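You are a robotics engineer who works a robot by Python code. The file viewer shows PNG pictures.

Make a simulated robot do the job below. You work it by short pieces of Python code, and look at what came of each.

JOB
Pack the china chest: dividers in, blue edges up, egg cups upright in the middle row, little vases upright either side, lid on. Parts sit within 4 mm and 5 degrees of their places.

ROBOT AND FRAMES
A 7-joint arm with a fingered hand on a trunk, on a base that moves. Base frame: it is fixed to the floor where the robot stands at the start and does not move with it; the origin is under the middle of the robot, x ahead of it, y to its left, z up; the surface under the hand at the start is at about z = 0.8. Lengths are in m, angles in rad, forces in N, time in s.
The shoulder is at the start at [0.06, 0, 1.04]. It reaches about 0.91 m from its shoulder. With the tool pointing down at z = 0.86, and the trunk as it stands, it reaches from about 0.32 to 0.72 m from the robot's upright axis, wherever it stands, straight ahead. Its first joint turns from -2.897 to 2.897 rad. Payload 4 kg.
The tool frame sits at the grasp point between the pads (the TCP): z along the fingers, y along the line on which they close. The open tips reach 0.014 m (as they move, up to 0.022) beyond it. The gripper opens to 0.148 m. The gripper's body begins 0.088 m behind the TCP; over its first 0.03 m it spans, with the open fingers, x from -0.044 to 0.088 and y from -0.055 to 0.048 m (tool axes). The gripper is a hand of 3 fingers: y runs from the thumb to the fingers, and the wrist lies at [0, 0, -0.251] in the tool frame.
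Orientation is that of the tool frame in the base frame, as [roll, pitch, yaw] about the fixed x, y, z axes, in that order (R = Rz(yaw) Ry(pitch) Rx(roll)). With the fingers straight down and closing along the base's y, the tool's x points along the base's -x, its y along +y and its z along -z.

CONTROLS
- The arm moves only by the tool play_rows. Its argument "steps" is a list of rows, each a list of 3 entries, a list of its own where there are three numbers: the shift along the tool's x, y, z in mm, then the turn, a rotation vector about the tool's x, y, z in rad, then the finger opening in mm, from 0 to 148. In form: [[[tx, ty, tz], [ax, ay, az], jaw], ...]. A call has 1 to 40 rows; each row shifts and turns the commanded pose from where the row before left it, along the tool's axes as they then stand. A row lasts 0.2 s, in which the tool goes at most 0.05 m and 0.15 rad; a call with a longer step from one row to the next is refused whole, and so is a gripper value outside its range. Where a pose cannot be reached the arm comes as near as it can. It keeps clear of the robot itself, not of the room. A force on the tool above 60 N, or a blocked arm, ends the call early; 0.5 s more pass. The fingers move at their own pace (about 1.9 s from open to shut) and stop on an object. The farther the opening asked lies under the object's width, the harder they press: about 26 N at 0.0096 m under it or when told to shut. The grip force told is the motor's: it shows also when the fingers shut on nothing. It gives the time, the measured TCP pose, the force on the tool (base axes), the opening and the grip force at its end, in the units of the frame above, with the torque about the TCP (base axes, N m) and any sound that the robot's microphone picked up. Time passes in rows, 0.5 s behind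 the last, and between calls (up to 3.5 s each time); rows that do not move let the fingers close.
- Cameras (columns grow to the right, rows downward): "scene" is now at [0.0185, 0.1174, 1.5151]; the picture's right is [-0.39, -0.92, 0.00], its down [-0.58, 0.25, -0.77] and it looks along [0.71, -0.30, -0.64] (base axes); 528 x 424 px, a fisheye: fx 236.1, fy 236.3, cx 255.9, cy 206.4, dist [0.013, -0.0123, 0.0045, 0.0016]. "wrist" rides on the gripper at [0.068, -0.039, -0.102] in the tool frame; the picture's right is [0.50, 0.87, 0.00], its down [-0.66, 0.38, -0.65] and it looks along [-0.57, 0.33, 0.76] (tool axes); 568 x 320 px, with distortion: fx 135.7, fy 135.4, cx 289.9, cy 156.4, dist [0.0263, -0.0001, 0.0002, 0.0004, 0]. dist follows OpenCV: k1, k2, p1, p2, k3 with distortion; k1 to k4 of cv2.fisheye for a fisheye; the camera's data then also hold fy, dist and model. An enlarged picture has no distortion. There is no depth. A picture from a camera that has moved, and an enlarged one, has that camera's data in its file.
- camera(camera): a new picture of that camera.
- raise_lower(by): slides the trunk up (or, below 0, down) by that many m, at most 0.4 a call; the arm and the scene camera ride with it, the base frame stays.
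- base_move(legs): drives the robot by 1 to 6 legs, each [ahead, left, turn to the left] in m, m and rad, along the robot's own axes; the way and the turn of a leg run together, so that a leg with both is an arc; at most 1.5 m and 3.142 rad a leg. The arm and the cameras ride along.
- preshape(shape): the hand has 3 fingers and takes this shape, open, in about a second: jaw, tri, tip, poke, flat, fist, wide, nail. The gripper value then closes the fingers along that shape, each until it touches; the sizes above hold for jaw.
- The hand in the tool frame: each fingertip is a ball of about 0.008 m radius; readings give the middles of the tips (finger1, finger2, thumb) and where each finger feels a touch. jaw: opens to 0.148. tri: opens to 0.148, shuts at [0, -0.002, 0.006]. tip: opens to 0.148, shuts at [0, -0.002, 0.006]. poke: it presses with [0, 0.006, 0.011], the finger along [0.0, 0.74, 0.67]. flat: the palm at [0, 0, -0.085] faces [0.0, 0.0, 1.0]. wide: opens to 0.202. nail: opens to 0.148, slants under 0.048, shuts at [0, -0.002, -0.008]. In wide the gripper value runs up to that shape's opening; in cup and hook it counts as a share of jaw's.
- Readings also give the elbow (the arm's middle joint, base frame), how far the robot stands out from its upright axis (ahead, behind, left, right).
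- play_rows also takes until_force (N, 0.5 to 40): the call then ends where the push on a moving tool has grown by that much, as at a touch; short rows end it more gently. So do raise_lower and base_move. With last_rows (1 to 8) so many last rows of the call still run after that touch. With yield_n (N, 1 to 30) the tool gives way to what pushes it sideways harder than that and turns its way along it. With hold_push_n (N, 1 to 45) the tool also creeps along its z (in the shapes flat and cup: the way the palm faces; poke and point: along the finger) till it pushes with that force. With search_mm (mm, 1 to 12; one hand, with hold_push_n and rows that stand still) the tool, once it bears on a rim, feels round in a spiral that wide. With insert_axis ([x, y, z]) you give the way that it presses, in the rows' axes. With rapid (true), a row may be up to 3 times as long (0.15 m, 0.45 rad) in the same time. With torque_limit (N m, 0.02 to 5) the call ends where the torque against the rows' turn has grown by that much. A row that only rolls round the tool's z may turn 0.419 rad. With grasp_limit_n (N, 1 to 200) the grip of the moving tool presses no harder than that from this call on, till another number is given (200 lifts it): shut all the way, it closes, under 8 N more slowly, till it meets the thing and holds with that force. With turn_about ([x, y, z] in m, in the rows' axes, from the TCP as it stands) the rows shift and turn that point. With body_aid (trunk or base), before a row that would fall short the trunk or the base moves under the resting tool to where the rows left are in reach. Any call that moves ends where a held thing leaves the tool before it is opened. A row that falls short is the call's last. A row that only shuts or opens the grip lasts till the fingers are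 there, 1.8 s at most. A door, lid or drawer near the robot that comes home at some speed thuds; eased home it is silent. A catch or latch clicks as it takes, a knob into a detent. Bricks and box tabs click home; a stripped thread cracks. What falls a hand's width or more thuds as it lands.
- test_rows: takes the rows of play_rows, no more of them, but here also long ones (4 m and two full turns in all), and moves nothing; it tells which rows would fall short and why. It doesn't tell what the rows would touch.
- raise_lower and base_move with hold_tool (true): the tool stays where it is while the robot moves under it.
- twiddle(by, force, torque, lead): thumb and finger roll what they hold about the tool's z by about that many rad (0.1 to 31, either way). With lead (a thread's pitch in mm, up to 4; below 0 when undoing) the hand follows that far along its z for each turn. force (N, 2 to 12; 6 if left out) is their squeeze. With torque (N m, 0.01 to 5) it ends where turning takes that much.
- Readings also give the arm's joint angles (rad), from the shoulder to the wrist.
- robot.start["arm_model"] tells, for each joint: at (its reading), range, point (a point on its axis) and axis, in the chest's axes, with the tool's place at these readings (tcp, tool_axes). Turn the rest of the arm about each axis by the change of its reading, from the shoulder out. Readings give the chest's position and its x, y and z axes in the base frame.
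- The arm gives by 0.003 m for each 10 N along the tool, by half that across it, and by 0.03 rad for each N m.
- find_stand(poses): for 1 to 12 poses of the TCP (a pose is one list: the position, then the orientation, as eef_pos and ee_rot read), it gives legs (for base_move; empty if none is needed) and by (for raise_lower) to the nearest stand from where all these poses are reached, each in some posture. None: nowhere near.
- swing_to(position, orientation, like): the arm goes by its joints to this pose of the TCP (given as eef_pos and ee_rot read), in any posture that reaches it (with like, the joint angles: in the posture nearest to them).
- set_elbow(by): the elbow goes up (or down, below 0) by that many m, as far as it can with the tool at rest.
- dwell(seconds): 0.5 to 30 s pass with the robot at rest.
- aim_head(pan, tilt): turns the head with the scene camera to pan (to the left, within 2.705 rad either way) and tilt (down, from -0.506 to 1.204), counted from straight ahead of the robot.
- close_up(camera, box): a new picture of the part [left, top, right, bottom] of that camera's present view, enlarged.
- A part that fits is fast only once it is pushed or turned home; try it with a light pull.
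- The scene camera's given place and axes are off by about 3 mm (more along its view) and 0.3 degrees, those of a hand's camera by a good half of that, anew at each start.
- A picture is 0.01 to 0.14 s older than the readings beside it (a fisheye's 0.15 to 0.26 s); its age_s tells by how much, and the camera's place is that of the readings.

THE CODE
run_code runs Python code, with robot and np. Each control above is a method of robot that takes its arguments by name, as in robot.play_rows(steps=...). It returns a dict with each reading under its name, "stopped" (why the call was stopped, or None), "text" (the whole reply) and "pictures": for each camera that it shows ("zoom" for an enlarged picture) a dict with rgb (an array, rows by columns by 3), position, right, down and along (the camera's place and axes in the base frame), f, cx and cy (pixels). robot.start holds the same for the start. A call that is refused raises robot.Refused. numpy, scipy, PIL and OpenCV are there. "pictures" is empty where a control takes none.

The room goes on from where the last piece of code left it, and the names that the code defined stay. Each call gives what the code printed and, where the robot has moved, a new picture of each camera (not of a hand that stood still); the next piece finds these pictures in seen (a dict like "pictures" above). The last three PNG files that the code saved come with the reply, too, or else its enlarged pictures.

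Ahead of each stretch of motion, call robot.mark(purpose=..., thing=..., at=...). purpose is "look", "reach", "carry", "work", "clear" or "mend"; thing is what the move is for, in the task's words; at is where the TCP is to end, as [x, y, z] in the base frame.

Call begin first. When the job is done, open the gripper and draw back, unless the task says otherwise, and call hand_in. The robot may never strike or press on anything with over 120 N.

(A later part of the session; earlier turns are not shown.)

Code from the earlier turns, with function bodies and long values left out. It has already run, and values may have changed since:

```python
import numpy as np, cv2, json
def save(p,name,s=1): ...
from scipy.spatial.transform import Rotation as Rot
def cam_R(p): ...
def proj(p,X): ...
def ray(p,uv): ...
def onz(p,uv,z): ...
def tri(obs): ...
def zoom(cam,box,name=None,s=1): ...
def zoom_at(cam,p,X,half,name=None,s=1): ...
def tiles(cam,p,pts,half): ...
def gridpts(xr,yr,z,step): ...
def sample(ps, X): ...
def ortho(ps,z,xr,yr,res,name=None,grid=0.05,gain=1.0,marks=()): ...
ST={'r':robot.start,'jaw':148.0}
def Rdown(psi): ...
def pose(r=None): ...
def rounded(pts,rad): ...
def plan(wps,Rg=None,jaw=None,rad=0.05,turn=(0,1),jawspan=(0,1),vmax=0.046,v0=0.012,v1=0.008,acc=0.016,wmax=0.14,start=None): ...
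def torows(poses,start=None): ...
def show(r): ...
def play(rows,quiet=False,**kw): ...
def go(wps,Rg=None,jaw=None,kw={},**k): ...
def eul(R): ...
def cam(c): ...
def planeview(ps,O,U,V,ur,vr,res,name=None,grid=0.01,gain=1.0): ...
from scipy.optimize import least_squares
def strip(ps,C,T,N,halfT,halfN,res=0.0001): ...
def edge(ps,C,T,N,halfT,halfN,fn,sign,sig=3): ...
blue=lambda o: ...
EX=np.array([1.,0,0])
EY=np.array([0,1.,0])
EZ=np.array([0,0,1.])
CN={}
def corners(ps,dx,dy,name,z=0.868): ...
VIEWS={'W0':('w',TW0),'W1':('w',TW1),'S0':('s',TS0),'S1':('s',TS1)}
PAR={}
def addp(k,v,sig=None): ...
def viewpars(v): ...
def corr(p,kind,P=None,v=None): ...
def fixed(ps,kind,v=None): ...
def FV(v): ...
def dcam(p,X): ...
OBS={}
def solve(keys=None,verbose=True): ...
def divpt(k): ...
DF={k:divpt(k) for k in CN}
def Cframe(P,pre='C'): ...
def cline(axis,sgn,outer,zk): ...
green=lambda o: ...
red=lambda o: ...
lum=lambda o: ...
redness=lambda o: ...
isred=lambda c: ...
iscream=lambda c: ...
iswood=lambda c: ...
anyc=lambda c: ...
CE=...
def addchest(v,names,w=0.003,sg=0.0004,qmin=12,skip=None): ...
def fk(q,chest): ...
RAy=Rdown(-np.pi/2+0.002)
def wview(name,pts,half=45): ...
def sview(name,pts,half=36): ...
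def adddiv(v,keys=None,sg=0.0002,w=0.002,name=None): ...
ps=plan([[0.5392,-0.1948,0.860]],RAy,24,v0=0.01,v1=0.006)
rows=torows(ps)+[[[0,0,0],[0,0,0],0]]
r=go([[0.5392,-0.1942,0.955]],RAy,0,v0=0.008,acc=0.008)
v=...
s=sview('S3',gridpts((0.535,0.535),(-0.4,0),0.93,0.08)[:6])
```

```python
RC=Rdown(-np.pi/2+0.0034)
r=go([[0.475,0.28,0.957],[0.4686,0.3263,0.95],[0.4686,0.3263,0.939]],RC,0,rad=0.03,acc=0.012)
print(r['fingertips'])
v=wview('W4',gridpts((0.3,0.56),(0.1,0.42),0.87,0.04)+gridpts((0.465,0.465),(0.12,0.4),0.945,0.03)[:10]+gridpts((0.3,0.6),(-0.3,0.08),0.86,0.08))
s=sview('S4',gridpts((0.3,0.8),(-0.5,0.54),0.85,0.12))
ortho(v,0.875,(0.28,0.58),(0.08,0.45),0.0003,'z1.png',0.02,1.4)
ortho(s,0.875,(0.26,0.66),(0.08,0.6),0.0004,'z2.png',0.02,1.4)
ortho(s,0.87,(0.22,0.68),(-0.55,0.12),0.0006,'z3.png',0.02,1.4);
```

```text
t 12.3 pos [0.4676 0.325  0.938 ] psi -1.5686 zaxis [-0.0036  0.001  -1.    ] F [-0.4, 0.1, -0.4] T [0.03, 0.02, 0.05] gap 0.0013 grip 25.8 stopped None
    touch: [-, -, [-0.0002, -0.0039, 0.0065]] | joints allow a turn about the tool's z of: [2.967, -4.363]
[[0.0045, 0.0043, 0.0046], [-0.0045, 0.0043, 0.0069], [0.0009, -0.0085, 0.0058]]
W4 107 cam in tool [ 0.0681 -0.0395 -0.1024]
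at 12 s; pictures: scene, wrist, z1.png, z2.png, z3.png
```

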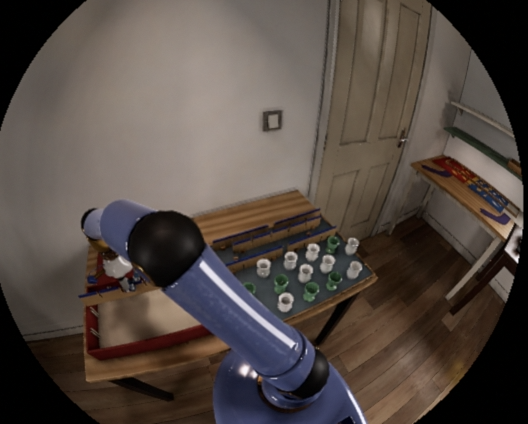

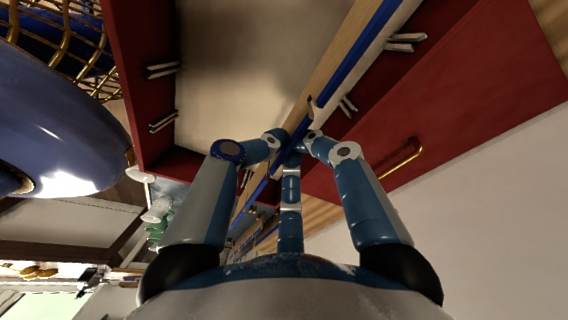

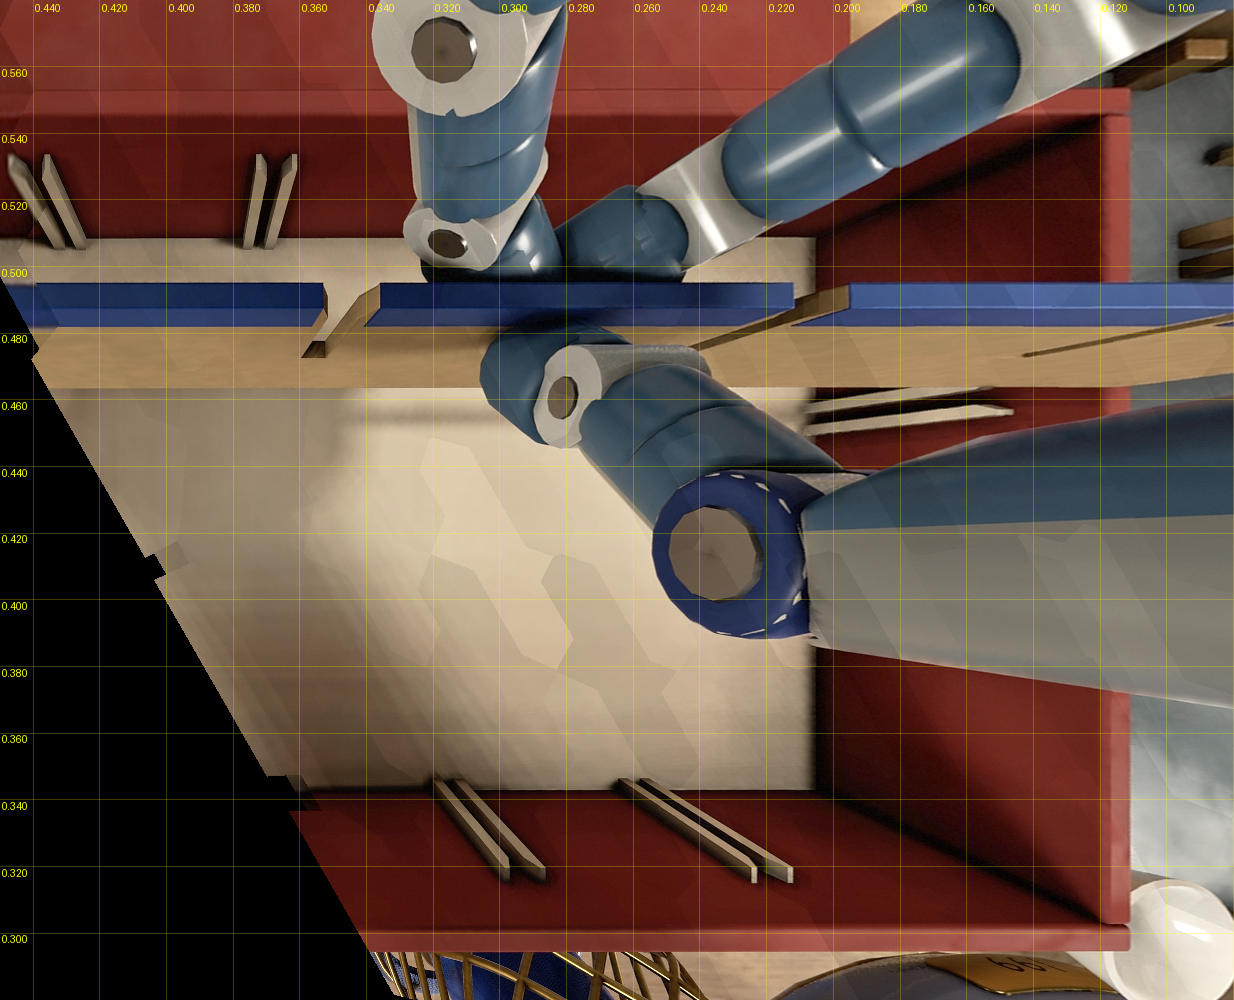

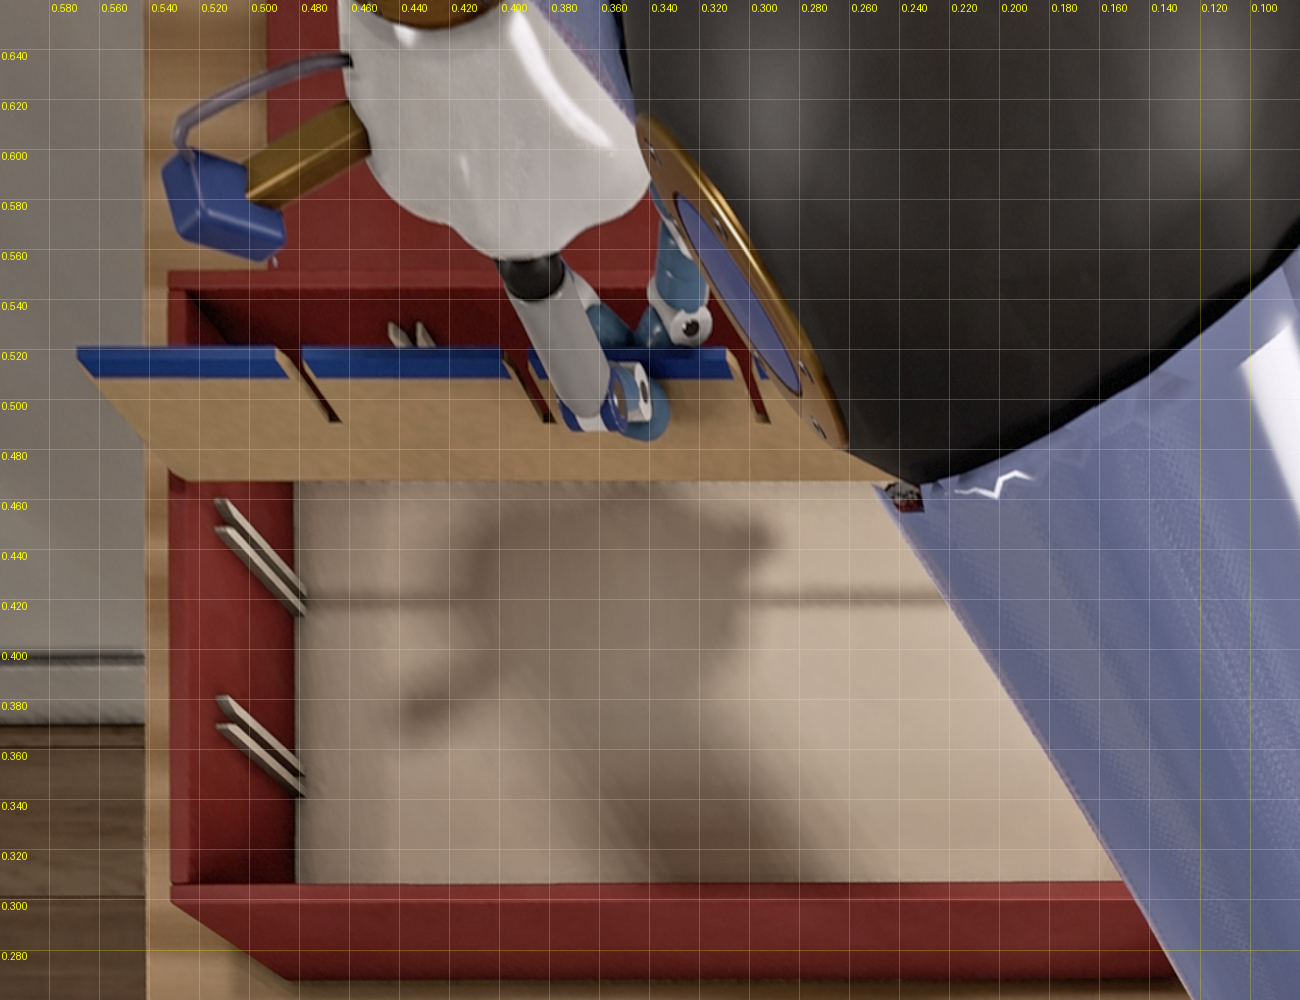

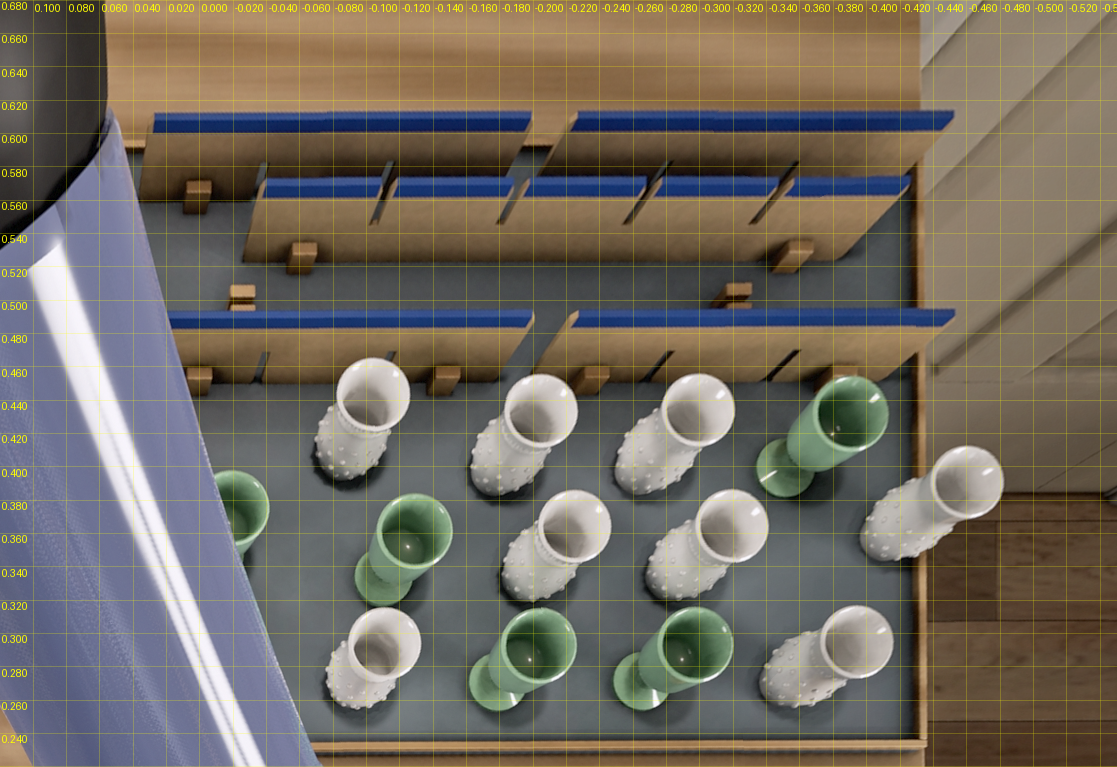

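```python
CE['rightin2']=(cline('y',-1,0,'Czt'),'y',red,-1,isred,isred)
CE['nearin2']=(cline('x',-1,0,'Czt'),'x',red,-1,isred,isred)
CE['rightout2']=(cline('y',-1,1,'Czt'),'y',redness,1,anyc,isred)
CE['nearout2']=(cline('x',-1,1,'Czt'),'x',redness,1,anyc,isred)
addchest('W4',['farfloor','nearfloor','rightfloor','farin','nearin2','nearout2'],0.007)
def addmanual(v,nm,pts,z,sg=0.0004):
    ps=FV(v)
    for i,(x,y) in enumerate(pts): OBS[(v,nm,i)]=(v,dcam(ps[0],[x,y,z]),CE[nm][0],'l',sg)
addmanual('W4','rightin2',[(0.53,0.45-1102*0.0003),(0.33,0.45-1101*0.0003),(0.36,0.45-1101*0.0003)],0.875,0.0006)
addmanual('W4','rightout2',[(0.53,0.45-1130.5*0.0003),(0.33,0.45-1130*0.0003),(0.36,0.45-1130*0.0003)],0.875,0.0006)
adddiv('S4',keys=['r1','r3','r4'],sg=0.0003,w=0.003)
addchest('S4',['leftfloor','nearin','leftout','farin','nearbot'],0.004)
_=solve()
print({k:round(v*1000,1) for k,v in PAR.items() if k[0]=='W'})
```

```text
W4 {'farfloor': [-0.3, -0.3, -0.2], 'nearfloor': [-3.8, -3.6], 'rightfloor': [], 'farin': [0.6, 0.9, 1.2, 1.1, 0.7], 'nearin2': [-6.2, -5.8, -6.1, -6.1, -6.1], 'nearout2': [-4.6, -4.4, -4.3, -4.3, -4.5]}
S4 {'r3s0L': (0.5, -0.1), 'r3s0R': (0.6, -0.3), 'r3s1L': (0.6, -0.0), 'r3s1R': (0.6, -0.2), 'r3s2L': (0.6, -0.3), 'r3s2R': (0.7, -0.2), 'r3s3L': (0.2, -0.2), 'r3s3R': (0.2, -0.2), 'r3eL': (-0.0, -0.2), 'r3eR': (0.1, -0.3), 'r1aR': (0.4, -0.2), 'r1bL': (0.2, -0.4), 'r1bR': (0.7, -0.1), 'r4aL': (-0.2, 0.1), 'r4aR': (0.6, -0.0), 'r4bL': (0.4, -0.2), 'r4bR': (0.1, 0.2)}
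S4 {'leftfloor': [0.2, 0.5], 'nearin': [0.2, 0.1, 0.1, 0.0, -0.1, -0.1], 'leftout': [-0.4, -0.4, -0.4, -0.2, -0.1, -0.1], 'farin': [0.3, 0.4, 0.5, 0.6], 'nearbot': [-0.0, 0.1, 0.1, 0.1, 0.2, 0.3]}
cost 116.6 n 286
wtx=-0.1±0.4  wrx=-2.9±0.9  wty=0.0±1.3  wry=-2.0±1.1  wtz=4.9±1.6  wrz=3.0±1.3  stx=8.3±1.2  srx=-3.3±1.5  sty=-2.1±1.9  sry=-0.0±1.5  stz=0.3±1.6  srz=-2.5±1.0  Dz=866.6±2.1  Dpitch=79.8±0.2  Dslot=4.7±0.0  DhalfL=194.5±0.4  DhalfS=113.7±0.2  Dyaw=2.2±1.4  r2x=536.9±0.5  r2y=-194.3±0.5  r2a=0.0±0.6  r3x=576.9±0.6  r3y=-234.0±0.6  r3a=-0.5±0.6  r1ax=496.8±0.5  r1ay=-86.6±0.4  r1aa=0.3±0.8  r1bx=497.5±0.6  r1by=-341.9±0.7  r1ba=0.5±0.8  r4ax=616.4±0.6  r4ay=-86.3±0.5  r4aa=0.1±0.8  r4bx=616.9±0.7  r4by=-341.5±0.7  r4ba=-0.4±0.7  Cx=423.9±0.6  Cy=325.0±0.8  Cyaw=3.6±1.4  Ca=197.7±0.5  Cb=118.2±0.2  Ct=7.6±0.2  Czt=879.0±2.0  Czf=805.7±2.1  Tz=800.3±2.3
bad [(('S1', 'rightin', -0.1), [0.9]), (('S1', 'rightin', -0.015), [1.3]), (('S1', 'rightin', 0.06), [1.3]), (('W0', 'nearin', -0.18), [-0.9]), (('W4', 'nearin2', -0.1), [0.7]), (('W4', 'nearin2', -0.06), [0.8]), (('W4', 'nearin2', -0.02), [0.8])]
{'W0_tx': 0.2, 'W0_rx': 1.2, 'W0_ty': 0.0, 'W0_ry': 0.0, 'W0_tz': -0.1, 'W0_rz': 1.0, 'W1_tx': -0.2, 'W1_rx': -1.3, 'W1_ty': 0.7, 'W1_ry': -0.6, 'W1_tz': -0.1, 'W1_rz': -0.1, 'W2_tx': 0.4, 'W2_rx': -0.6, 'W2_ty': -0.1, 'W2_ry': -0.0, 'W2_tz': -0.5, 'W2_rz': 0.3, 'W3_tx': 0.0, 'W3_rx': 0.0, 'W3_ty': 0.0, 'W3_ry': 0.0, 'W3_tz': 0.0, 'W3_rz': 0.0, 'W4_tx': -0.0, 'W4_rx': 0.4, 'W4_ty': -0.5, 'W4_ry': 0.3, 'W4_tz': 0.8, 'W4_rz': -0.8}
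at 12 s; pictures: none, as the robot has not moved
```

```python
for k in [k for k in OBS if k[0]=='S1' and k[1]=='rightin']: del OBS[k]
_=solve(verbose=False)
TH=0.0042; DH=0.060
def heldframe(x):
    # x: top centre xyz, rotvec (world) applied to base axes N,L,U
    return x[:3],Rot.from_rotvec(x[3:6]).as_matrix()
def fitheld(views,X0,Nrm,Ldir,kind='long',w=0.004,verbose=True,prior=None):
    # Nrm: horizontal normal of the divider; Ldir: length direction
    Nrm=np.array(Nrm,float); Ldir=np.array(Ldir,float); B=np.array([Nrm,Ldir,EZ]).T
    x=np.r_[X0,0,0,0.]
    half=PAR['DhalfL'] if kind=='long' else PAR['DhalfS']
    cs=[(half,-1),(-half,1)]
    if kind=='long':
        for k in range(4):
            ys=PAR['Dpitch']*(1.5-k); cs+=[(ys+PAR['Dslot'],1),(ys-PAR['Dslot'],-1)]
    for it in range(3):
        O,Rm=heldframe(x); A=Rm@B; obs=[]
        for v in views:
            ps=FV(v) if isinstance(v,str) else v; o=ps[0]['position']; sd=np.sign((O-o)@A[:,0]); sg=0.0002 if ps[0].get('model')=='radial' else 0.0004
            N=A[:,0]*sd
            def Wd(n,l,u): return O+A@np.array([n,l,u])
            for l,s in cs:
                e,q=edge(ps,Wd(sd*TH/2,l+s*0.008,0),A[:,1],N,0.002,w,blue,-1)
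                if e is None or q<22: continue
                e2,q2=edge(ps,Wd(sd*(TH/2+e-0.002),l,0),N,A[:,1],0.0008,w,blue,s)
                if e2 is None or q2<22: continue
                Xo=Wd(sd*(TH/2+e),l+e2,0); d=Xo-o; obs.append(('p',o,d/np.linalg.norm(d),np.array([sd*TH/2,l,0]),sg,str(v)[:4]))
            for l in np.arange(-half+0.012,half-0.011,0.02):
                if kind=='long' and min(abs(l-c[0]) for c in cs)<0.006: continue
                # lower border of the blue band on the near face, and the bottom edge
                for u,fn,sign,qm,nm in ((0,blue,-1,25,'t'),(-0.010,blue,1,30,'b'),(-DH,None,0,10,'e')):
                    if nm=='t':
                        C=Wd(sd*TH/2,l,0); e,q=edge(ps,C,A[:,1],N,0.003,w,fn,sign)
                        if e is None or q<qm: continue
                        Xo=C+N*e; loc=np.array([sd*TH/2,l,0])
                    else:
                        C=Wd(-sd*TH/2,l,u); vd=C-o; M=np.cross(vd,A[:,1]); M/=np.linalg.norm(M); M*=np.sign(M@EZ)
                        if nm=='e': fn=lambda o_:300*(o_[:,1]-o_[:,2])/(o_[:,0]+o_[:,1]+o_[:,2]+10); sign=1; qm=2.5
                        e,q=edge(ps,C,A[:,1],M,0.003,w*0.6,fn,sign)
                        if e is None or q<qm: continue
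                        Xo=C+M*e; loc=np.array([-sd*TH/2,l,u])
                    d=Xo-o; obs.append((nm,o,d/np.linalg.norm(d),loc,sg*1.5,str(v)[:4]))
        def res(x,det=False):
            O,Rm=heldframe(x); A=Rm@B; out=[];dd=[]
            for t,o,d,loc,sg,v in obs:
                X=O+A@loc
                if t=='p': e=np.cross(X-o,d)
                else: n=np.cross(d,A[:,1]); e=[(X-o)@n/np.linalg.norm(n)]
                out+=[a/sg for a in e]; dd.append((v,t,round(float(loc[1]),3),round(float(np.linalg.norm(e) if t=='p' else e[0])*1000,1)))
            if det: return dd
            return np.r_[out,(x[:3]-X0)/np.array(prior or [0.004,0.004,0.003]),x[3:]/0.04]
        s=least_squares(res,x,x_scale=1e-3,loss='cauchy',f_scale=1.5); x=s.x; w=max(w*0.7,0.002)
    O,Rm=heldframe(x); A=Rm@B
    if verbose:
        dd=res(x,True)
        for v in sorted({d[0] for d in dd}):
            for t in 'ptbe': print(v,t,[(d[2],d[3]) for d in dd if d[0]==v and d[1]==t])
    print('top centre',np.round(O,4),'rotvec',np.round(x[3:],4),'bottom ends',np.round(O+A@[0,half,-DH],4),np.round(O+A@[0,-half,-DH],4))
    return O,A
p,R=pose()
O,A=fitheld(['W4','S4'],p+[-0.003,0,0.006],EX,EY)
def cpt(u,v,z=0.0):
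    O_,U,V=Cframe(PAR); return O_+U*u+V*v+EZ*z
print('targets',cpt(0.04,0.1945),cpt(0.04,-0.1945))
mk=[cpt(a*0.04+d,b*(PAR['Ca']-0.004))[:2] for a in(-1,1) for b in (-1,1) for d in (-0.006,0.006)]+[cpt(a*(PAR['Cb']-0.004),b+d)[:2] for a in(-1,1) for b in (-0.12,-0.04,0.04,0.12) for d in (-0.006,0.006)]
ortho(FV('W4'),0.8655,(0.29,0.56),(0.11,0.47),0.0003,'z1.png',0,1.4,marks=mk)
ortho(FV('S1'),0.8655,(0.29,0.56),(0.11,0.54),0.0003,'z2.png',0,1.4,marks=mk);
```

```text
S4 p [(0.195, 0.2), (0.125, 0.1), (0.115, 0.1), (0.045, 0.1), (-0.035, 0.1)]
S4 t [(-0.023, 0.1), (0.057, 0.2), (0.077, 0.3), (0.097, -0.0), (0.137, -0.1), (0.157, -0.0), (0.177, 0.2)]
S4 b [(-0.023, -0.3), (0.057, -0.3), (0.077, -0.3), (0.097, -0.4), (0.137, -0.4), (0.157, -0.4), (0.177, -0.5)]
S4 e [(-0.103, 0.6), (-0.083, -0.1), (-0.063, -0.0), (-0.023, 0.0), (-0.003, 0.2), (0.017, 0.6), (0.057, 0.5), (0.077, 0.6), (0.097, 0.3), (0.137, 0.5)]
W4 p [(0.045, 0.0), (0.035, 0.1), (-0.035, 0.0), (-0.045, 0.0), (-0.115, 0.1), (-0.125, 0.1)]
W4 t [(-0.183, 0.1), (-0.163, 0.0), (-0.143, 0.1), (-0.103, 0.0), (-0.083, 0.0), (-0.063, -0.0), (-0.023, 0.0), (-0.003, 0.0), (0.017, 0.1), (0.057, 0.1), (0.077, 0.1)]
W4 b [(-0.183, -0.2), (-0.163, -0.2), (-0.143, -0.2), (-0.103, -0.1), (-0.083, -0.2), (-0.063, -0.1), (-0.023, -0.1), (0.017, -0.1), (0.057, -0.1), (0.077, -0.1)]
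W4 e [(-0.183, 0.5), (-0.163, 0.4), (-0.143, -0.1), (-0.103, -0.2), (-0.083, -0.2), (-0.003, -0.2), (0.017, -0.1), (0.057, -0.0), (0.077, -0.0), (0.097, 0.0)]
top centre [0.465  0.3241 0.9448] rotvec [0.0069 0.0213 0.0028] bottom ends [0.4632 0.5196 0.8862] [0.4643 0.1295 0.8835]
targets [0.46352466 0.51965227 0.        ] [0.46435271 0.13065315 0.        ]
at 12 s; pictures: z1.png, z2.png
```

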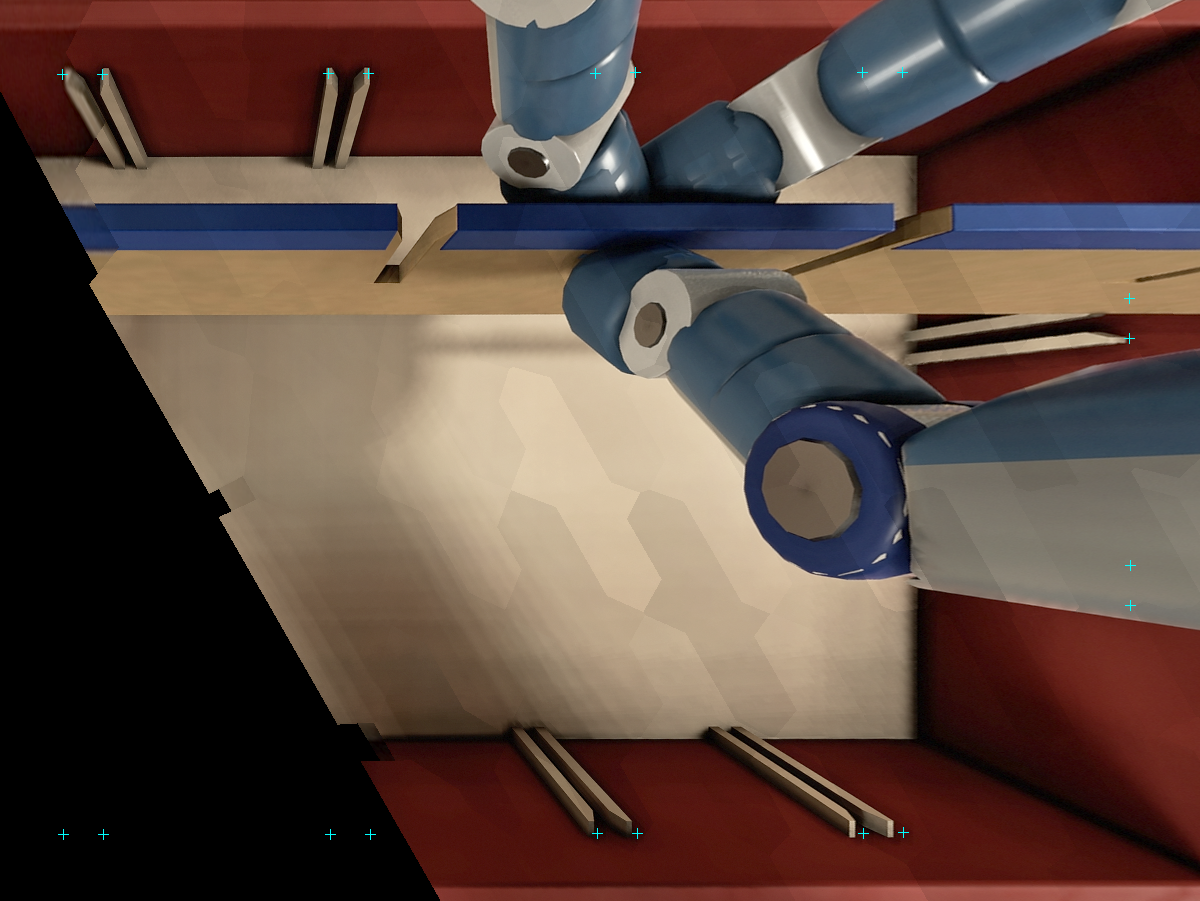

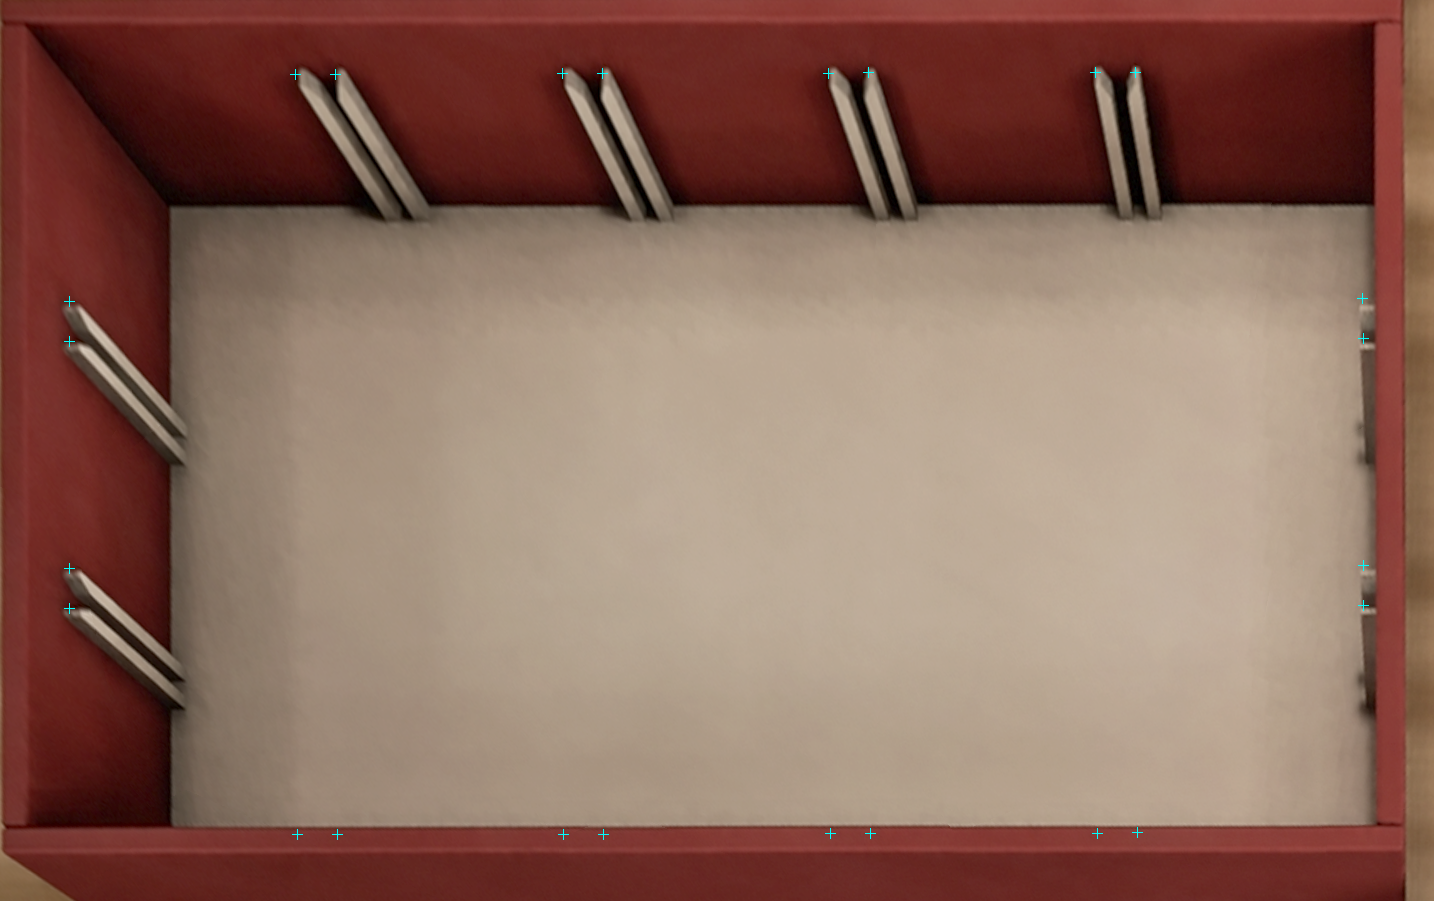

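```python
def tool_for(O,A,Ot,At,frac=1.0):
    p,R=pose(); dR=Rot.from_rotvec(Rot.from_matrix(At@A.T).as_rotvec()*frac).as_matrix()
    # keep the bottom edge's middle on target
    b=O-A[:,2]*DH; bt=Ot-At[:,2]*DH
    return bt+dR@(p-b),dR@R
O_,U,V=Cframe(PAR); At=np.array([U,V,EZ]).T
pt,Rt=tool_for(O,A,cpt(0.04,0,0.854+DH),At,0.8)
p,R=pose(); print(pt,p)
ps=plan([[pt[0],pt[1],p[2]-0.004],pt],Rt,0,rad=0.003,turn=(0,0.25),vmax=0.005,v0=0.004,v1=0.004)
r=play(torows(ps),until_force=4)
v=wview('W5',gridpts((0.3,0.56),(0.1,0.42),0.87,0.04)+gridpts((0.465,0.465),(0.12,0.4),0.915,0.03)[:10])
s=sview('S5',gridpts((0.42,0.5),(0.25,0.54),0.88,0.08))
O,A=fitheld(['W5','S5'],cpt(0.04,0,0.854+DH),EX,EY,verbose=False)
zoom_at('scene',seen['scene'],cpt(0.04,0.19,0.86),25,'z1.png',1.5)
zoom_at('wrist',VIEWS['W5'][1][0],cpt(0.04,-0.19,0.86),45,'z2.png',2);
```

```text
[0.46689138 0.32589025 0.90723866] [0.4676 0.325  0.938 ]
t 14.0 pos [0.4656 0.3256 0.9101] psi -1.5694 zaxis [ 0.0176 -0.01   -0.9998] F [-0.7, 1.0, -1.3] T [0.0, 0.06, -0.01] gap 0.0013 grip 26.2 stopped None
    touch: [-, -, [0.0001, -0.0039, 0.006]] | joints allow a turn about the tool's z of: [2.967, -4.363]
W5 76 cam in tool [ 0.0674 -0.0382 -0.1004]
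top centre [0.4635 0.3252 0.9166] rotvec [ 0.0162 -0.0042  0.0039] bottom ends [0.463  0.5213 0.8598] [0.4646 0.1311 0.8535]
at 14 s; pictures: scene, wrist, z1.png, z2.png
```

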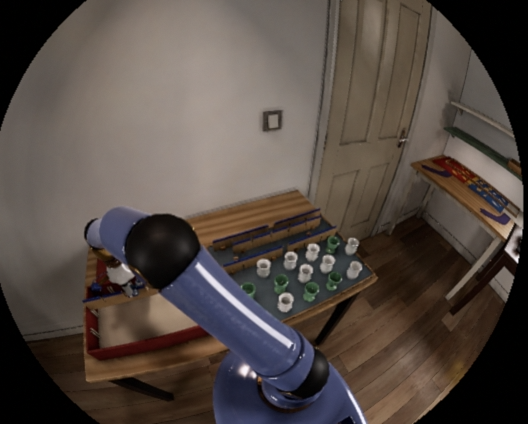

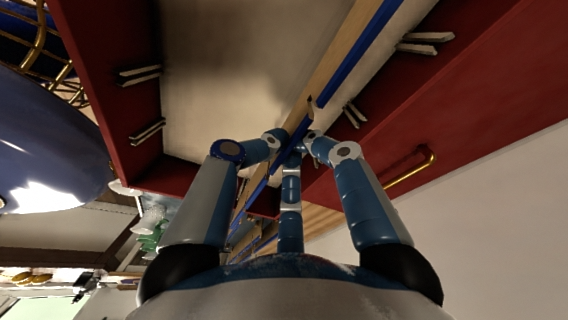

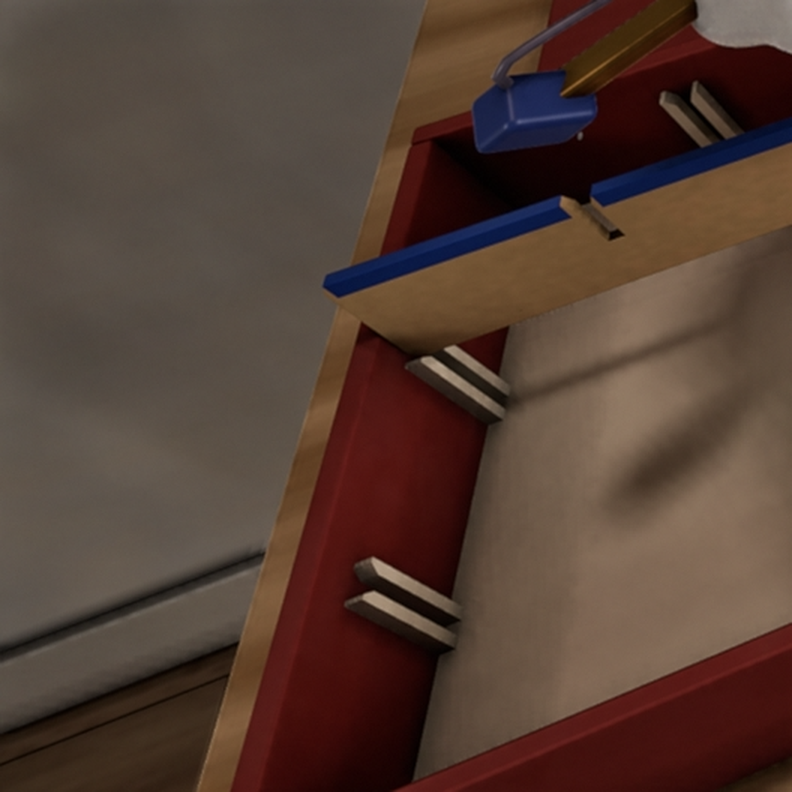

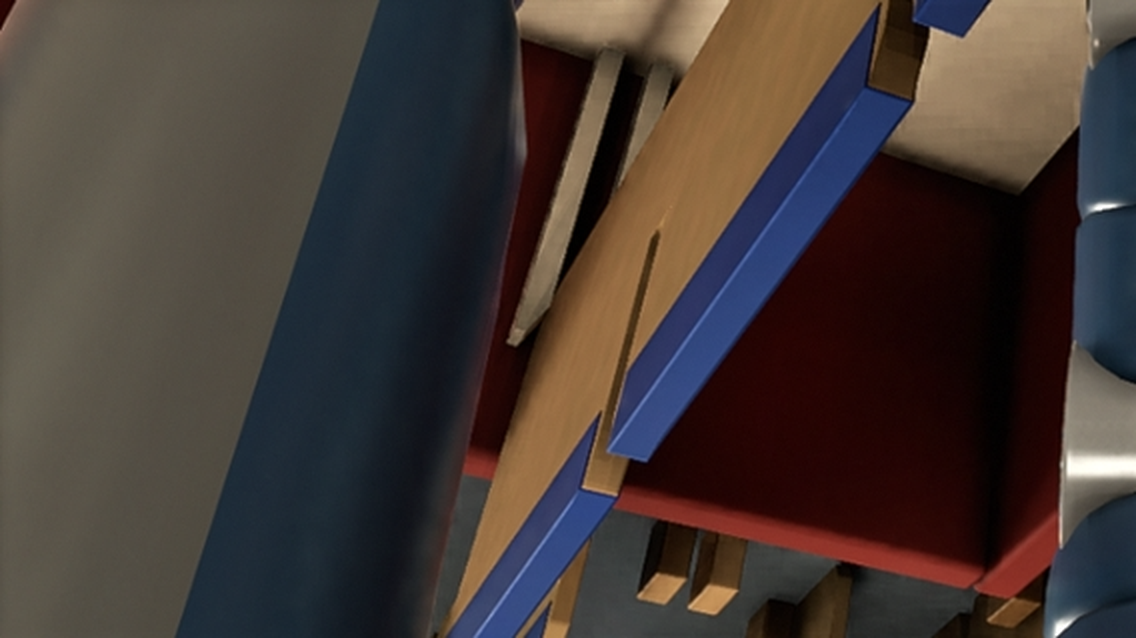

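```python
p,R=pose()
pt=p+np.array([0.0003,-0.0008,-0.052])
ps=plan([[pt[0],pt[1],p[2]-0.004],pt],R,0,rad=0.003,vmax=0.005,v0=0.004,v1=0.004)
r=play(torows(ps),until_force=6)
v=wview('W6',gridpts((0.3,0.56),(0.1,0.42),0.85,0.04)+gridpts((0.465,0.465),(0.12,0.4),0.866,0.03)[:10])
s=sview('S6',gridpts((0.42,0.5),(0.25,0.54),0.85,0.08))
O,A=fitheld(['W6','S6'],cpt(0.04,0,0.866),EX,EY,verbose=False)
zoom_at('scene',seen['scene'],cpt(0.04,0.17,0.85),25,'z1.png',1.5)
zoom_at('wrist',VIEWS['W6'][1][0],cpt(0.04,-0.19,0.85),45,'z2.png',2);
```

```text
t 16.1 pos [0.4666 0.3244 0.8833] psi -1.5694 zaxis [ 0.0176 -0.01   -0.9998] F [0.4, 1.1, 0.3] T [0.03, 0.02, 0.01] gap 0.0014 grip 26.0 stopped stopped in row 8: the force on the tool changed by as much as was asked; the commanded pose now lies on the row's line, as far along as the tool got
    touch: [-, -, [0.0002, -0.0056, 0.0059]] | joints allow a turn about the tool's z of: [2.967, -4.363] | stopped in row 8: the force on the tool changed by as much as was asked; the commanded pose now lies on the row's line, as far along as the tool got
W6 76 cam in tool [ 0.0686 -0.0386 -0.1014]
top centre [0.4638 0.3251 0.8633] rotvec [-0.0031 -0.0375 -0.0012] bottom ends [0.4663 0.52   0.8027] [0.4658 0.1299 0.8039]
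at 16 s; pictures: scene, wrist, z1.png, z2.png
```

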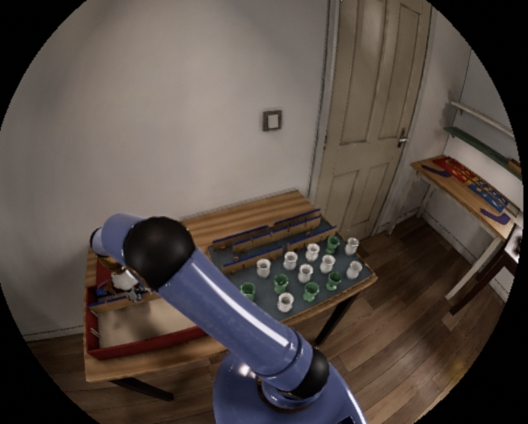

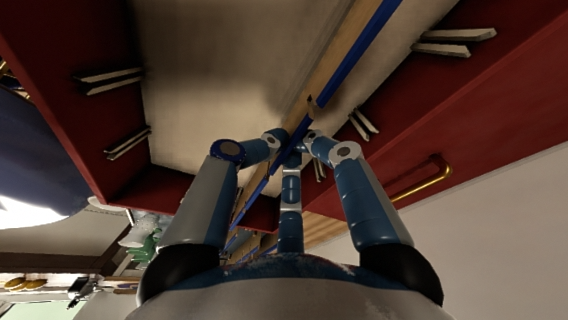

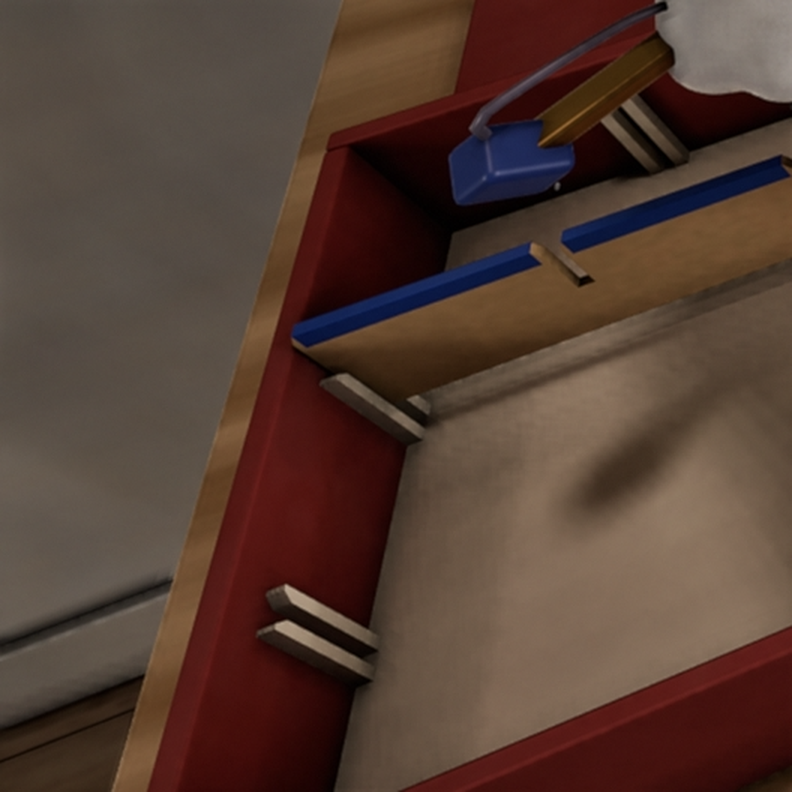

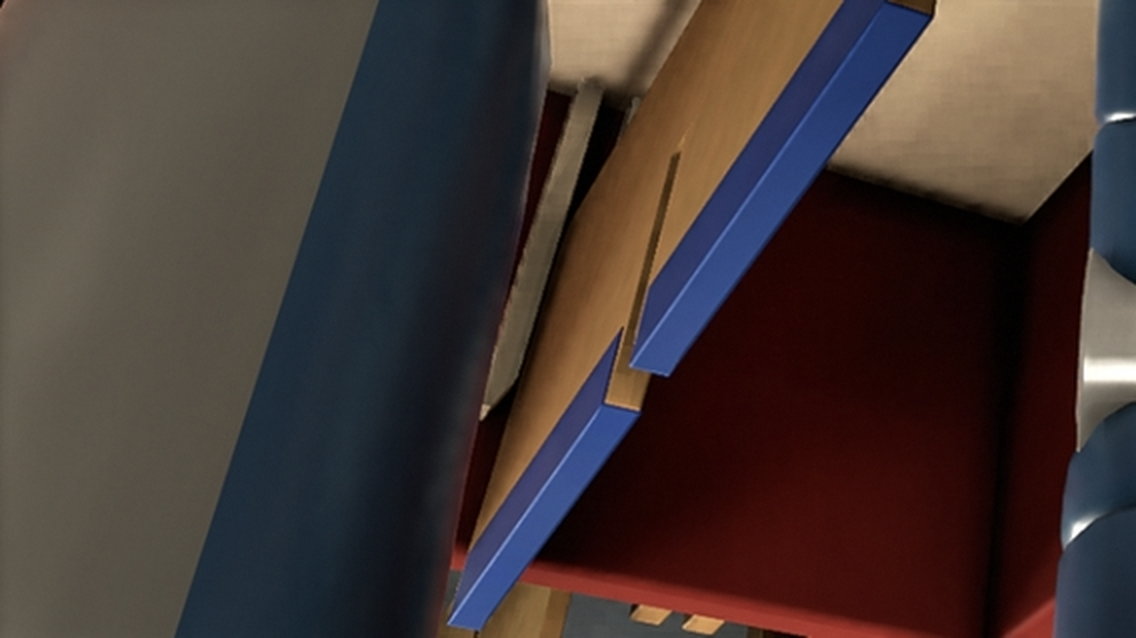

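```python
p,R=pose()
O,A=fitheld(['W6','S6'],p+[-0.003,0,0.006],EX,EY,verbose=True)
print(ST['r']['fingertips'])
planeview(FV('S6'),cpt(0.04-0.0021,0),-EY,-EZ,(-0.215,0.05),(-0.91,-0.79),0.0002,'z1.png',0.01,1.4)
planeview(FV('W6'),cpt(0.04-0.0021,0),-EY,-EZ,(-0.06,0.215),(-0.91,-0.79),0.0002,'z2.png',0.01,1.4);
```

```text
S6 p [(0.195, 0.1), (0.125, 0.0), (0.115, 0.1), (0.045, 0.4), (-0.035, 0.2)]
S6 t [(-0.023, 0.0), (0.057, 0.4), (0.077, 0.4), (0.097, 0.1), (0.137, -0.0), (0.157, 0.1), (0.177, 0.1)]
S6 b [(-0.063, -0.5), (-0.023, -0.3), (0.057, -0.3), (0.077, -0.5), (0.097, -0.5), (0.137, -0.4), (0.157, -0.2), (0.177, -0.2)]
S6 e [(-0.023, -0.0), (-0.003, 0.3), (0.017, 0.2), (0.057, 0.4), (0.077, 0.3), (0.097, 0.5), (0.137, -0.4), (0.157, -0.3), (0.177, -0.4)]
W6 p [(-0.195, 0.1), (0.045, 0.1), (0.035, 0.1), (-0.035, 0.0), (-0.045, 0.1), (-0.115, 0.1), (-0.125, 0.1)]
W6 t [(-0.183, 0.1), (-0.163, 0.0), (-0.143, -0.0), (-0.103, 0.0), (-0.083, -0.0), (-0.063, 0.1), (-0.023, 0.0), (-0.003, 0.1), (0.017, 0.1), (0.057, -0.0), (0.077, 0.0)]
W6 b [(-0.183, -0.1), (-0.163, -0.1), (-0.143, -0.1), (-0.103, -0.2), (-0.083, -0.2), (-0.063, -0.1), (-0.023, -0.2), (0.017, -0.1), (0.057, -0.1), (0.077, -0.1)]
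W6 e [(-0.183, 0.2), (-0.163, -0.1), (-0.143, 0.0), (-0.103, -0.1), (-0.083, -0.1), (-0.003, 0.0), (0.017, -0.0), (0.057, 0.0), (0.077, 0.1), (0.097, 0.1)]
top centre [0.4644 0.3248 0.8893] rotvec [-0.0072 -0.0003  0.0007] bottom ends [0.4643 0.5195 0.8279] [0.4646 0.1293 0.8307]
[[0.0045, 0.0043, 0.0046], [-0.0047, 0.0045, 0.0045], [0.0009, -0.0085, 0.0058]]
at 16 s; pictures: z1.png, z2.png
```

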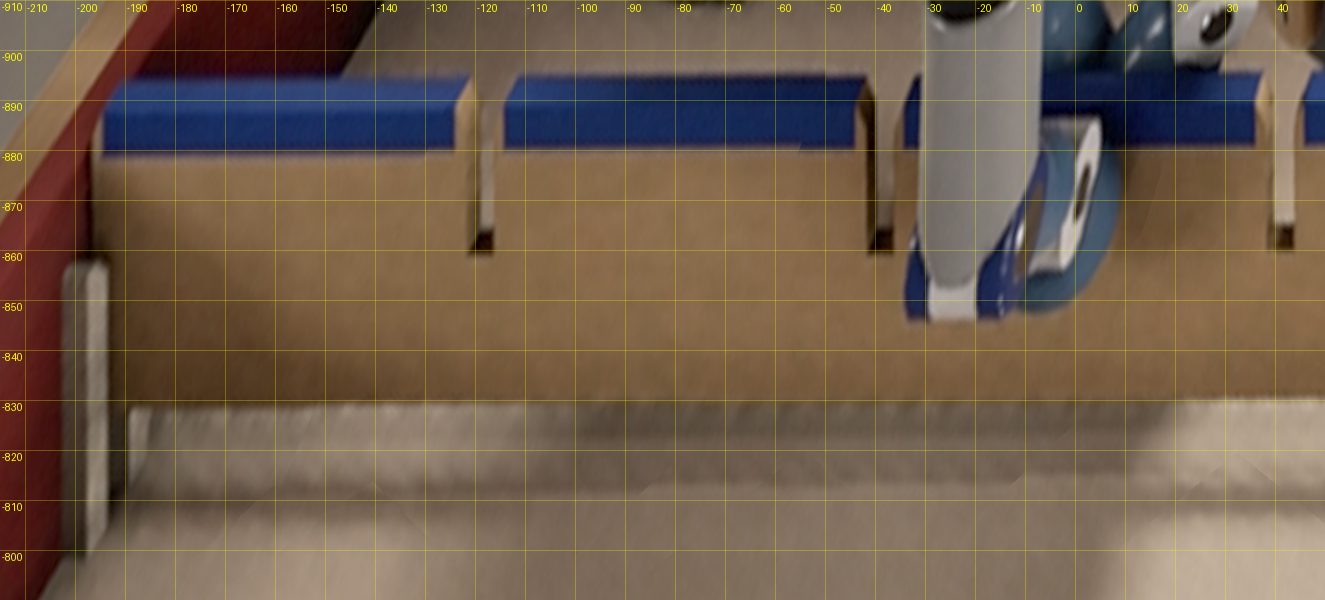

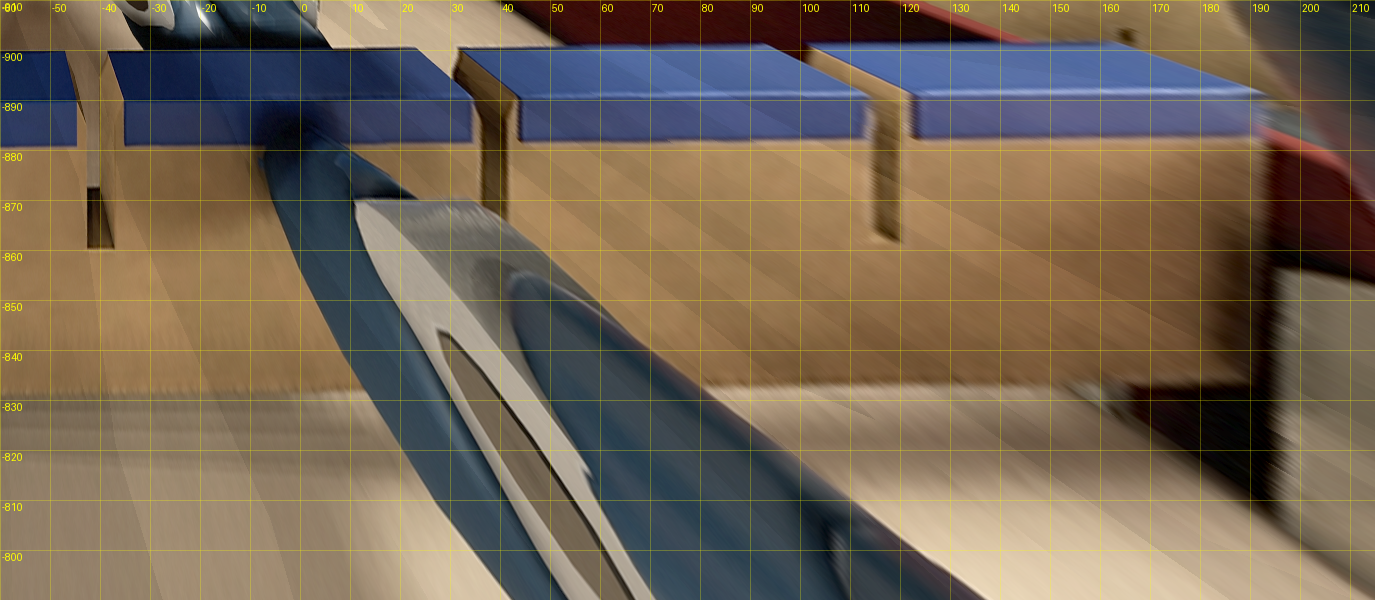

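```python
robot.mark(purpose='work',thing='first long divider',at=[0.4666,0.3246,0.859])
p,R=pose()
pt=p+np.array([-0.0002,0.0003,-0.027])
ps=plan([pt],R,0,vmax=0.004,v0=0.004,v1=0.004)
r=play(torows(ps),until_force=12)
print(r['fingertips'])
v=wview('W7',gridpts((0.3,0.56),(0.1,0.42),0.85,0.04)+gridpts((0.465,0.465),(0.12,0.4),0.866,0.03)[:10])
s=sview('S7',gridpts((0.42,0.5),(0.25,0.54),0.85,0.08))
p,R=pose()
O,A=fitheld(['W7','S7'],p+[-0.003,0,0.006],EX,EY,verbose=False)
planeview(FV('S7'),cpt(0.04-0.0021,0),-EY,-EZ,(-0.215,0.05),(-0.91,-0.79),0.0002,'z1.png',0.01,1.4)
planeview(FV('W7'),cpt(0.04-0.0021,0),-EY,-EZ,(-0.06,0.215),(-0.91,-0.79),0.0002,'z2.png',0.01,1.4);
```

```text
t 17.8 pos [0.4677 0.3261 0.8596] psi -1.5694 zaxis [ 0.0186 -0.008  -0.9998] F [-0.7, -0.8, 5.9] T [0.03, 0.06, 0.01] gap 0.0014 grip 25.9 stopped None
    touch: [-, -, [-0.0004, -0.0054, 0.0068]] | joints allow a turn about the tool's z of: [2.967, -4.363]
[[0.0045, 0.0043, 0.0046], [-0.0047, 0.0045, 0.0045], [0.0009, -0.0085, 0.0058]]
W7 75 cam in tool [ 0.0682 -0.0396 -0.1014]
top centre [0.4645 0.326  0.8662] rotvec [-0.0003  0.0004  0.0001] bottom ends [0.4645 0.5211 0.8062] [0.4645 0.1309 0.8063]
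at 18 s; pictures: scene, wrist, z1.png, z2.png
```

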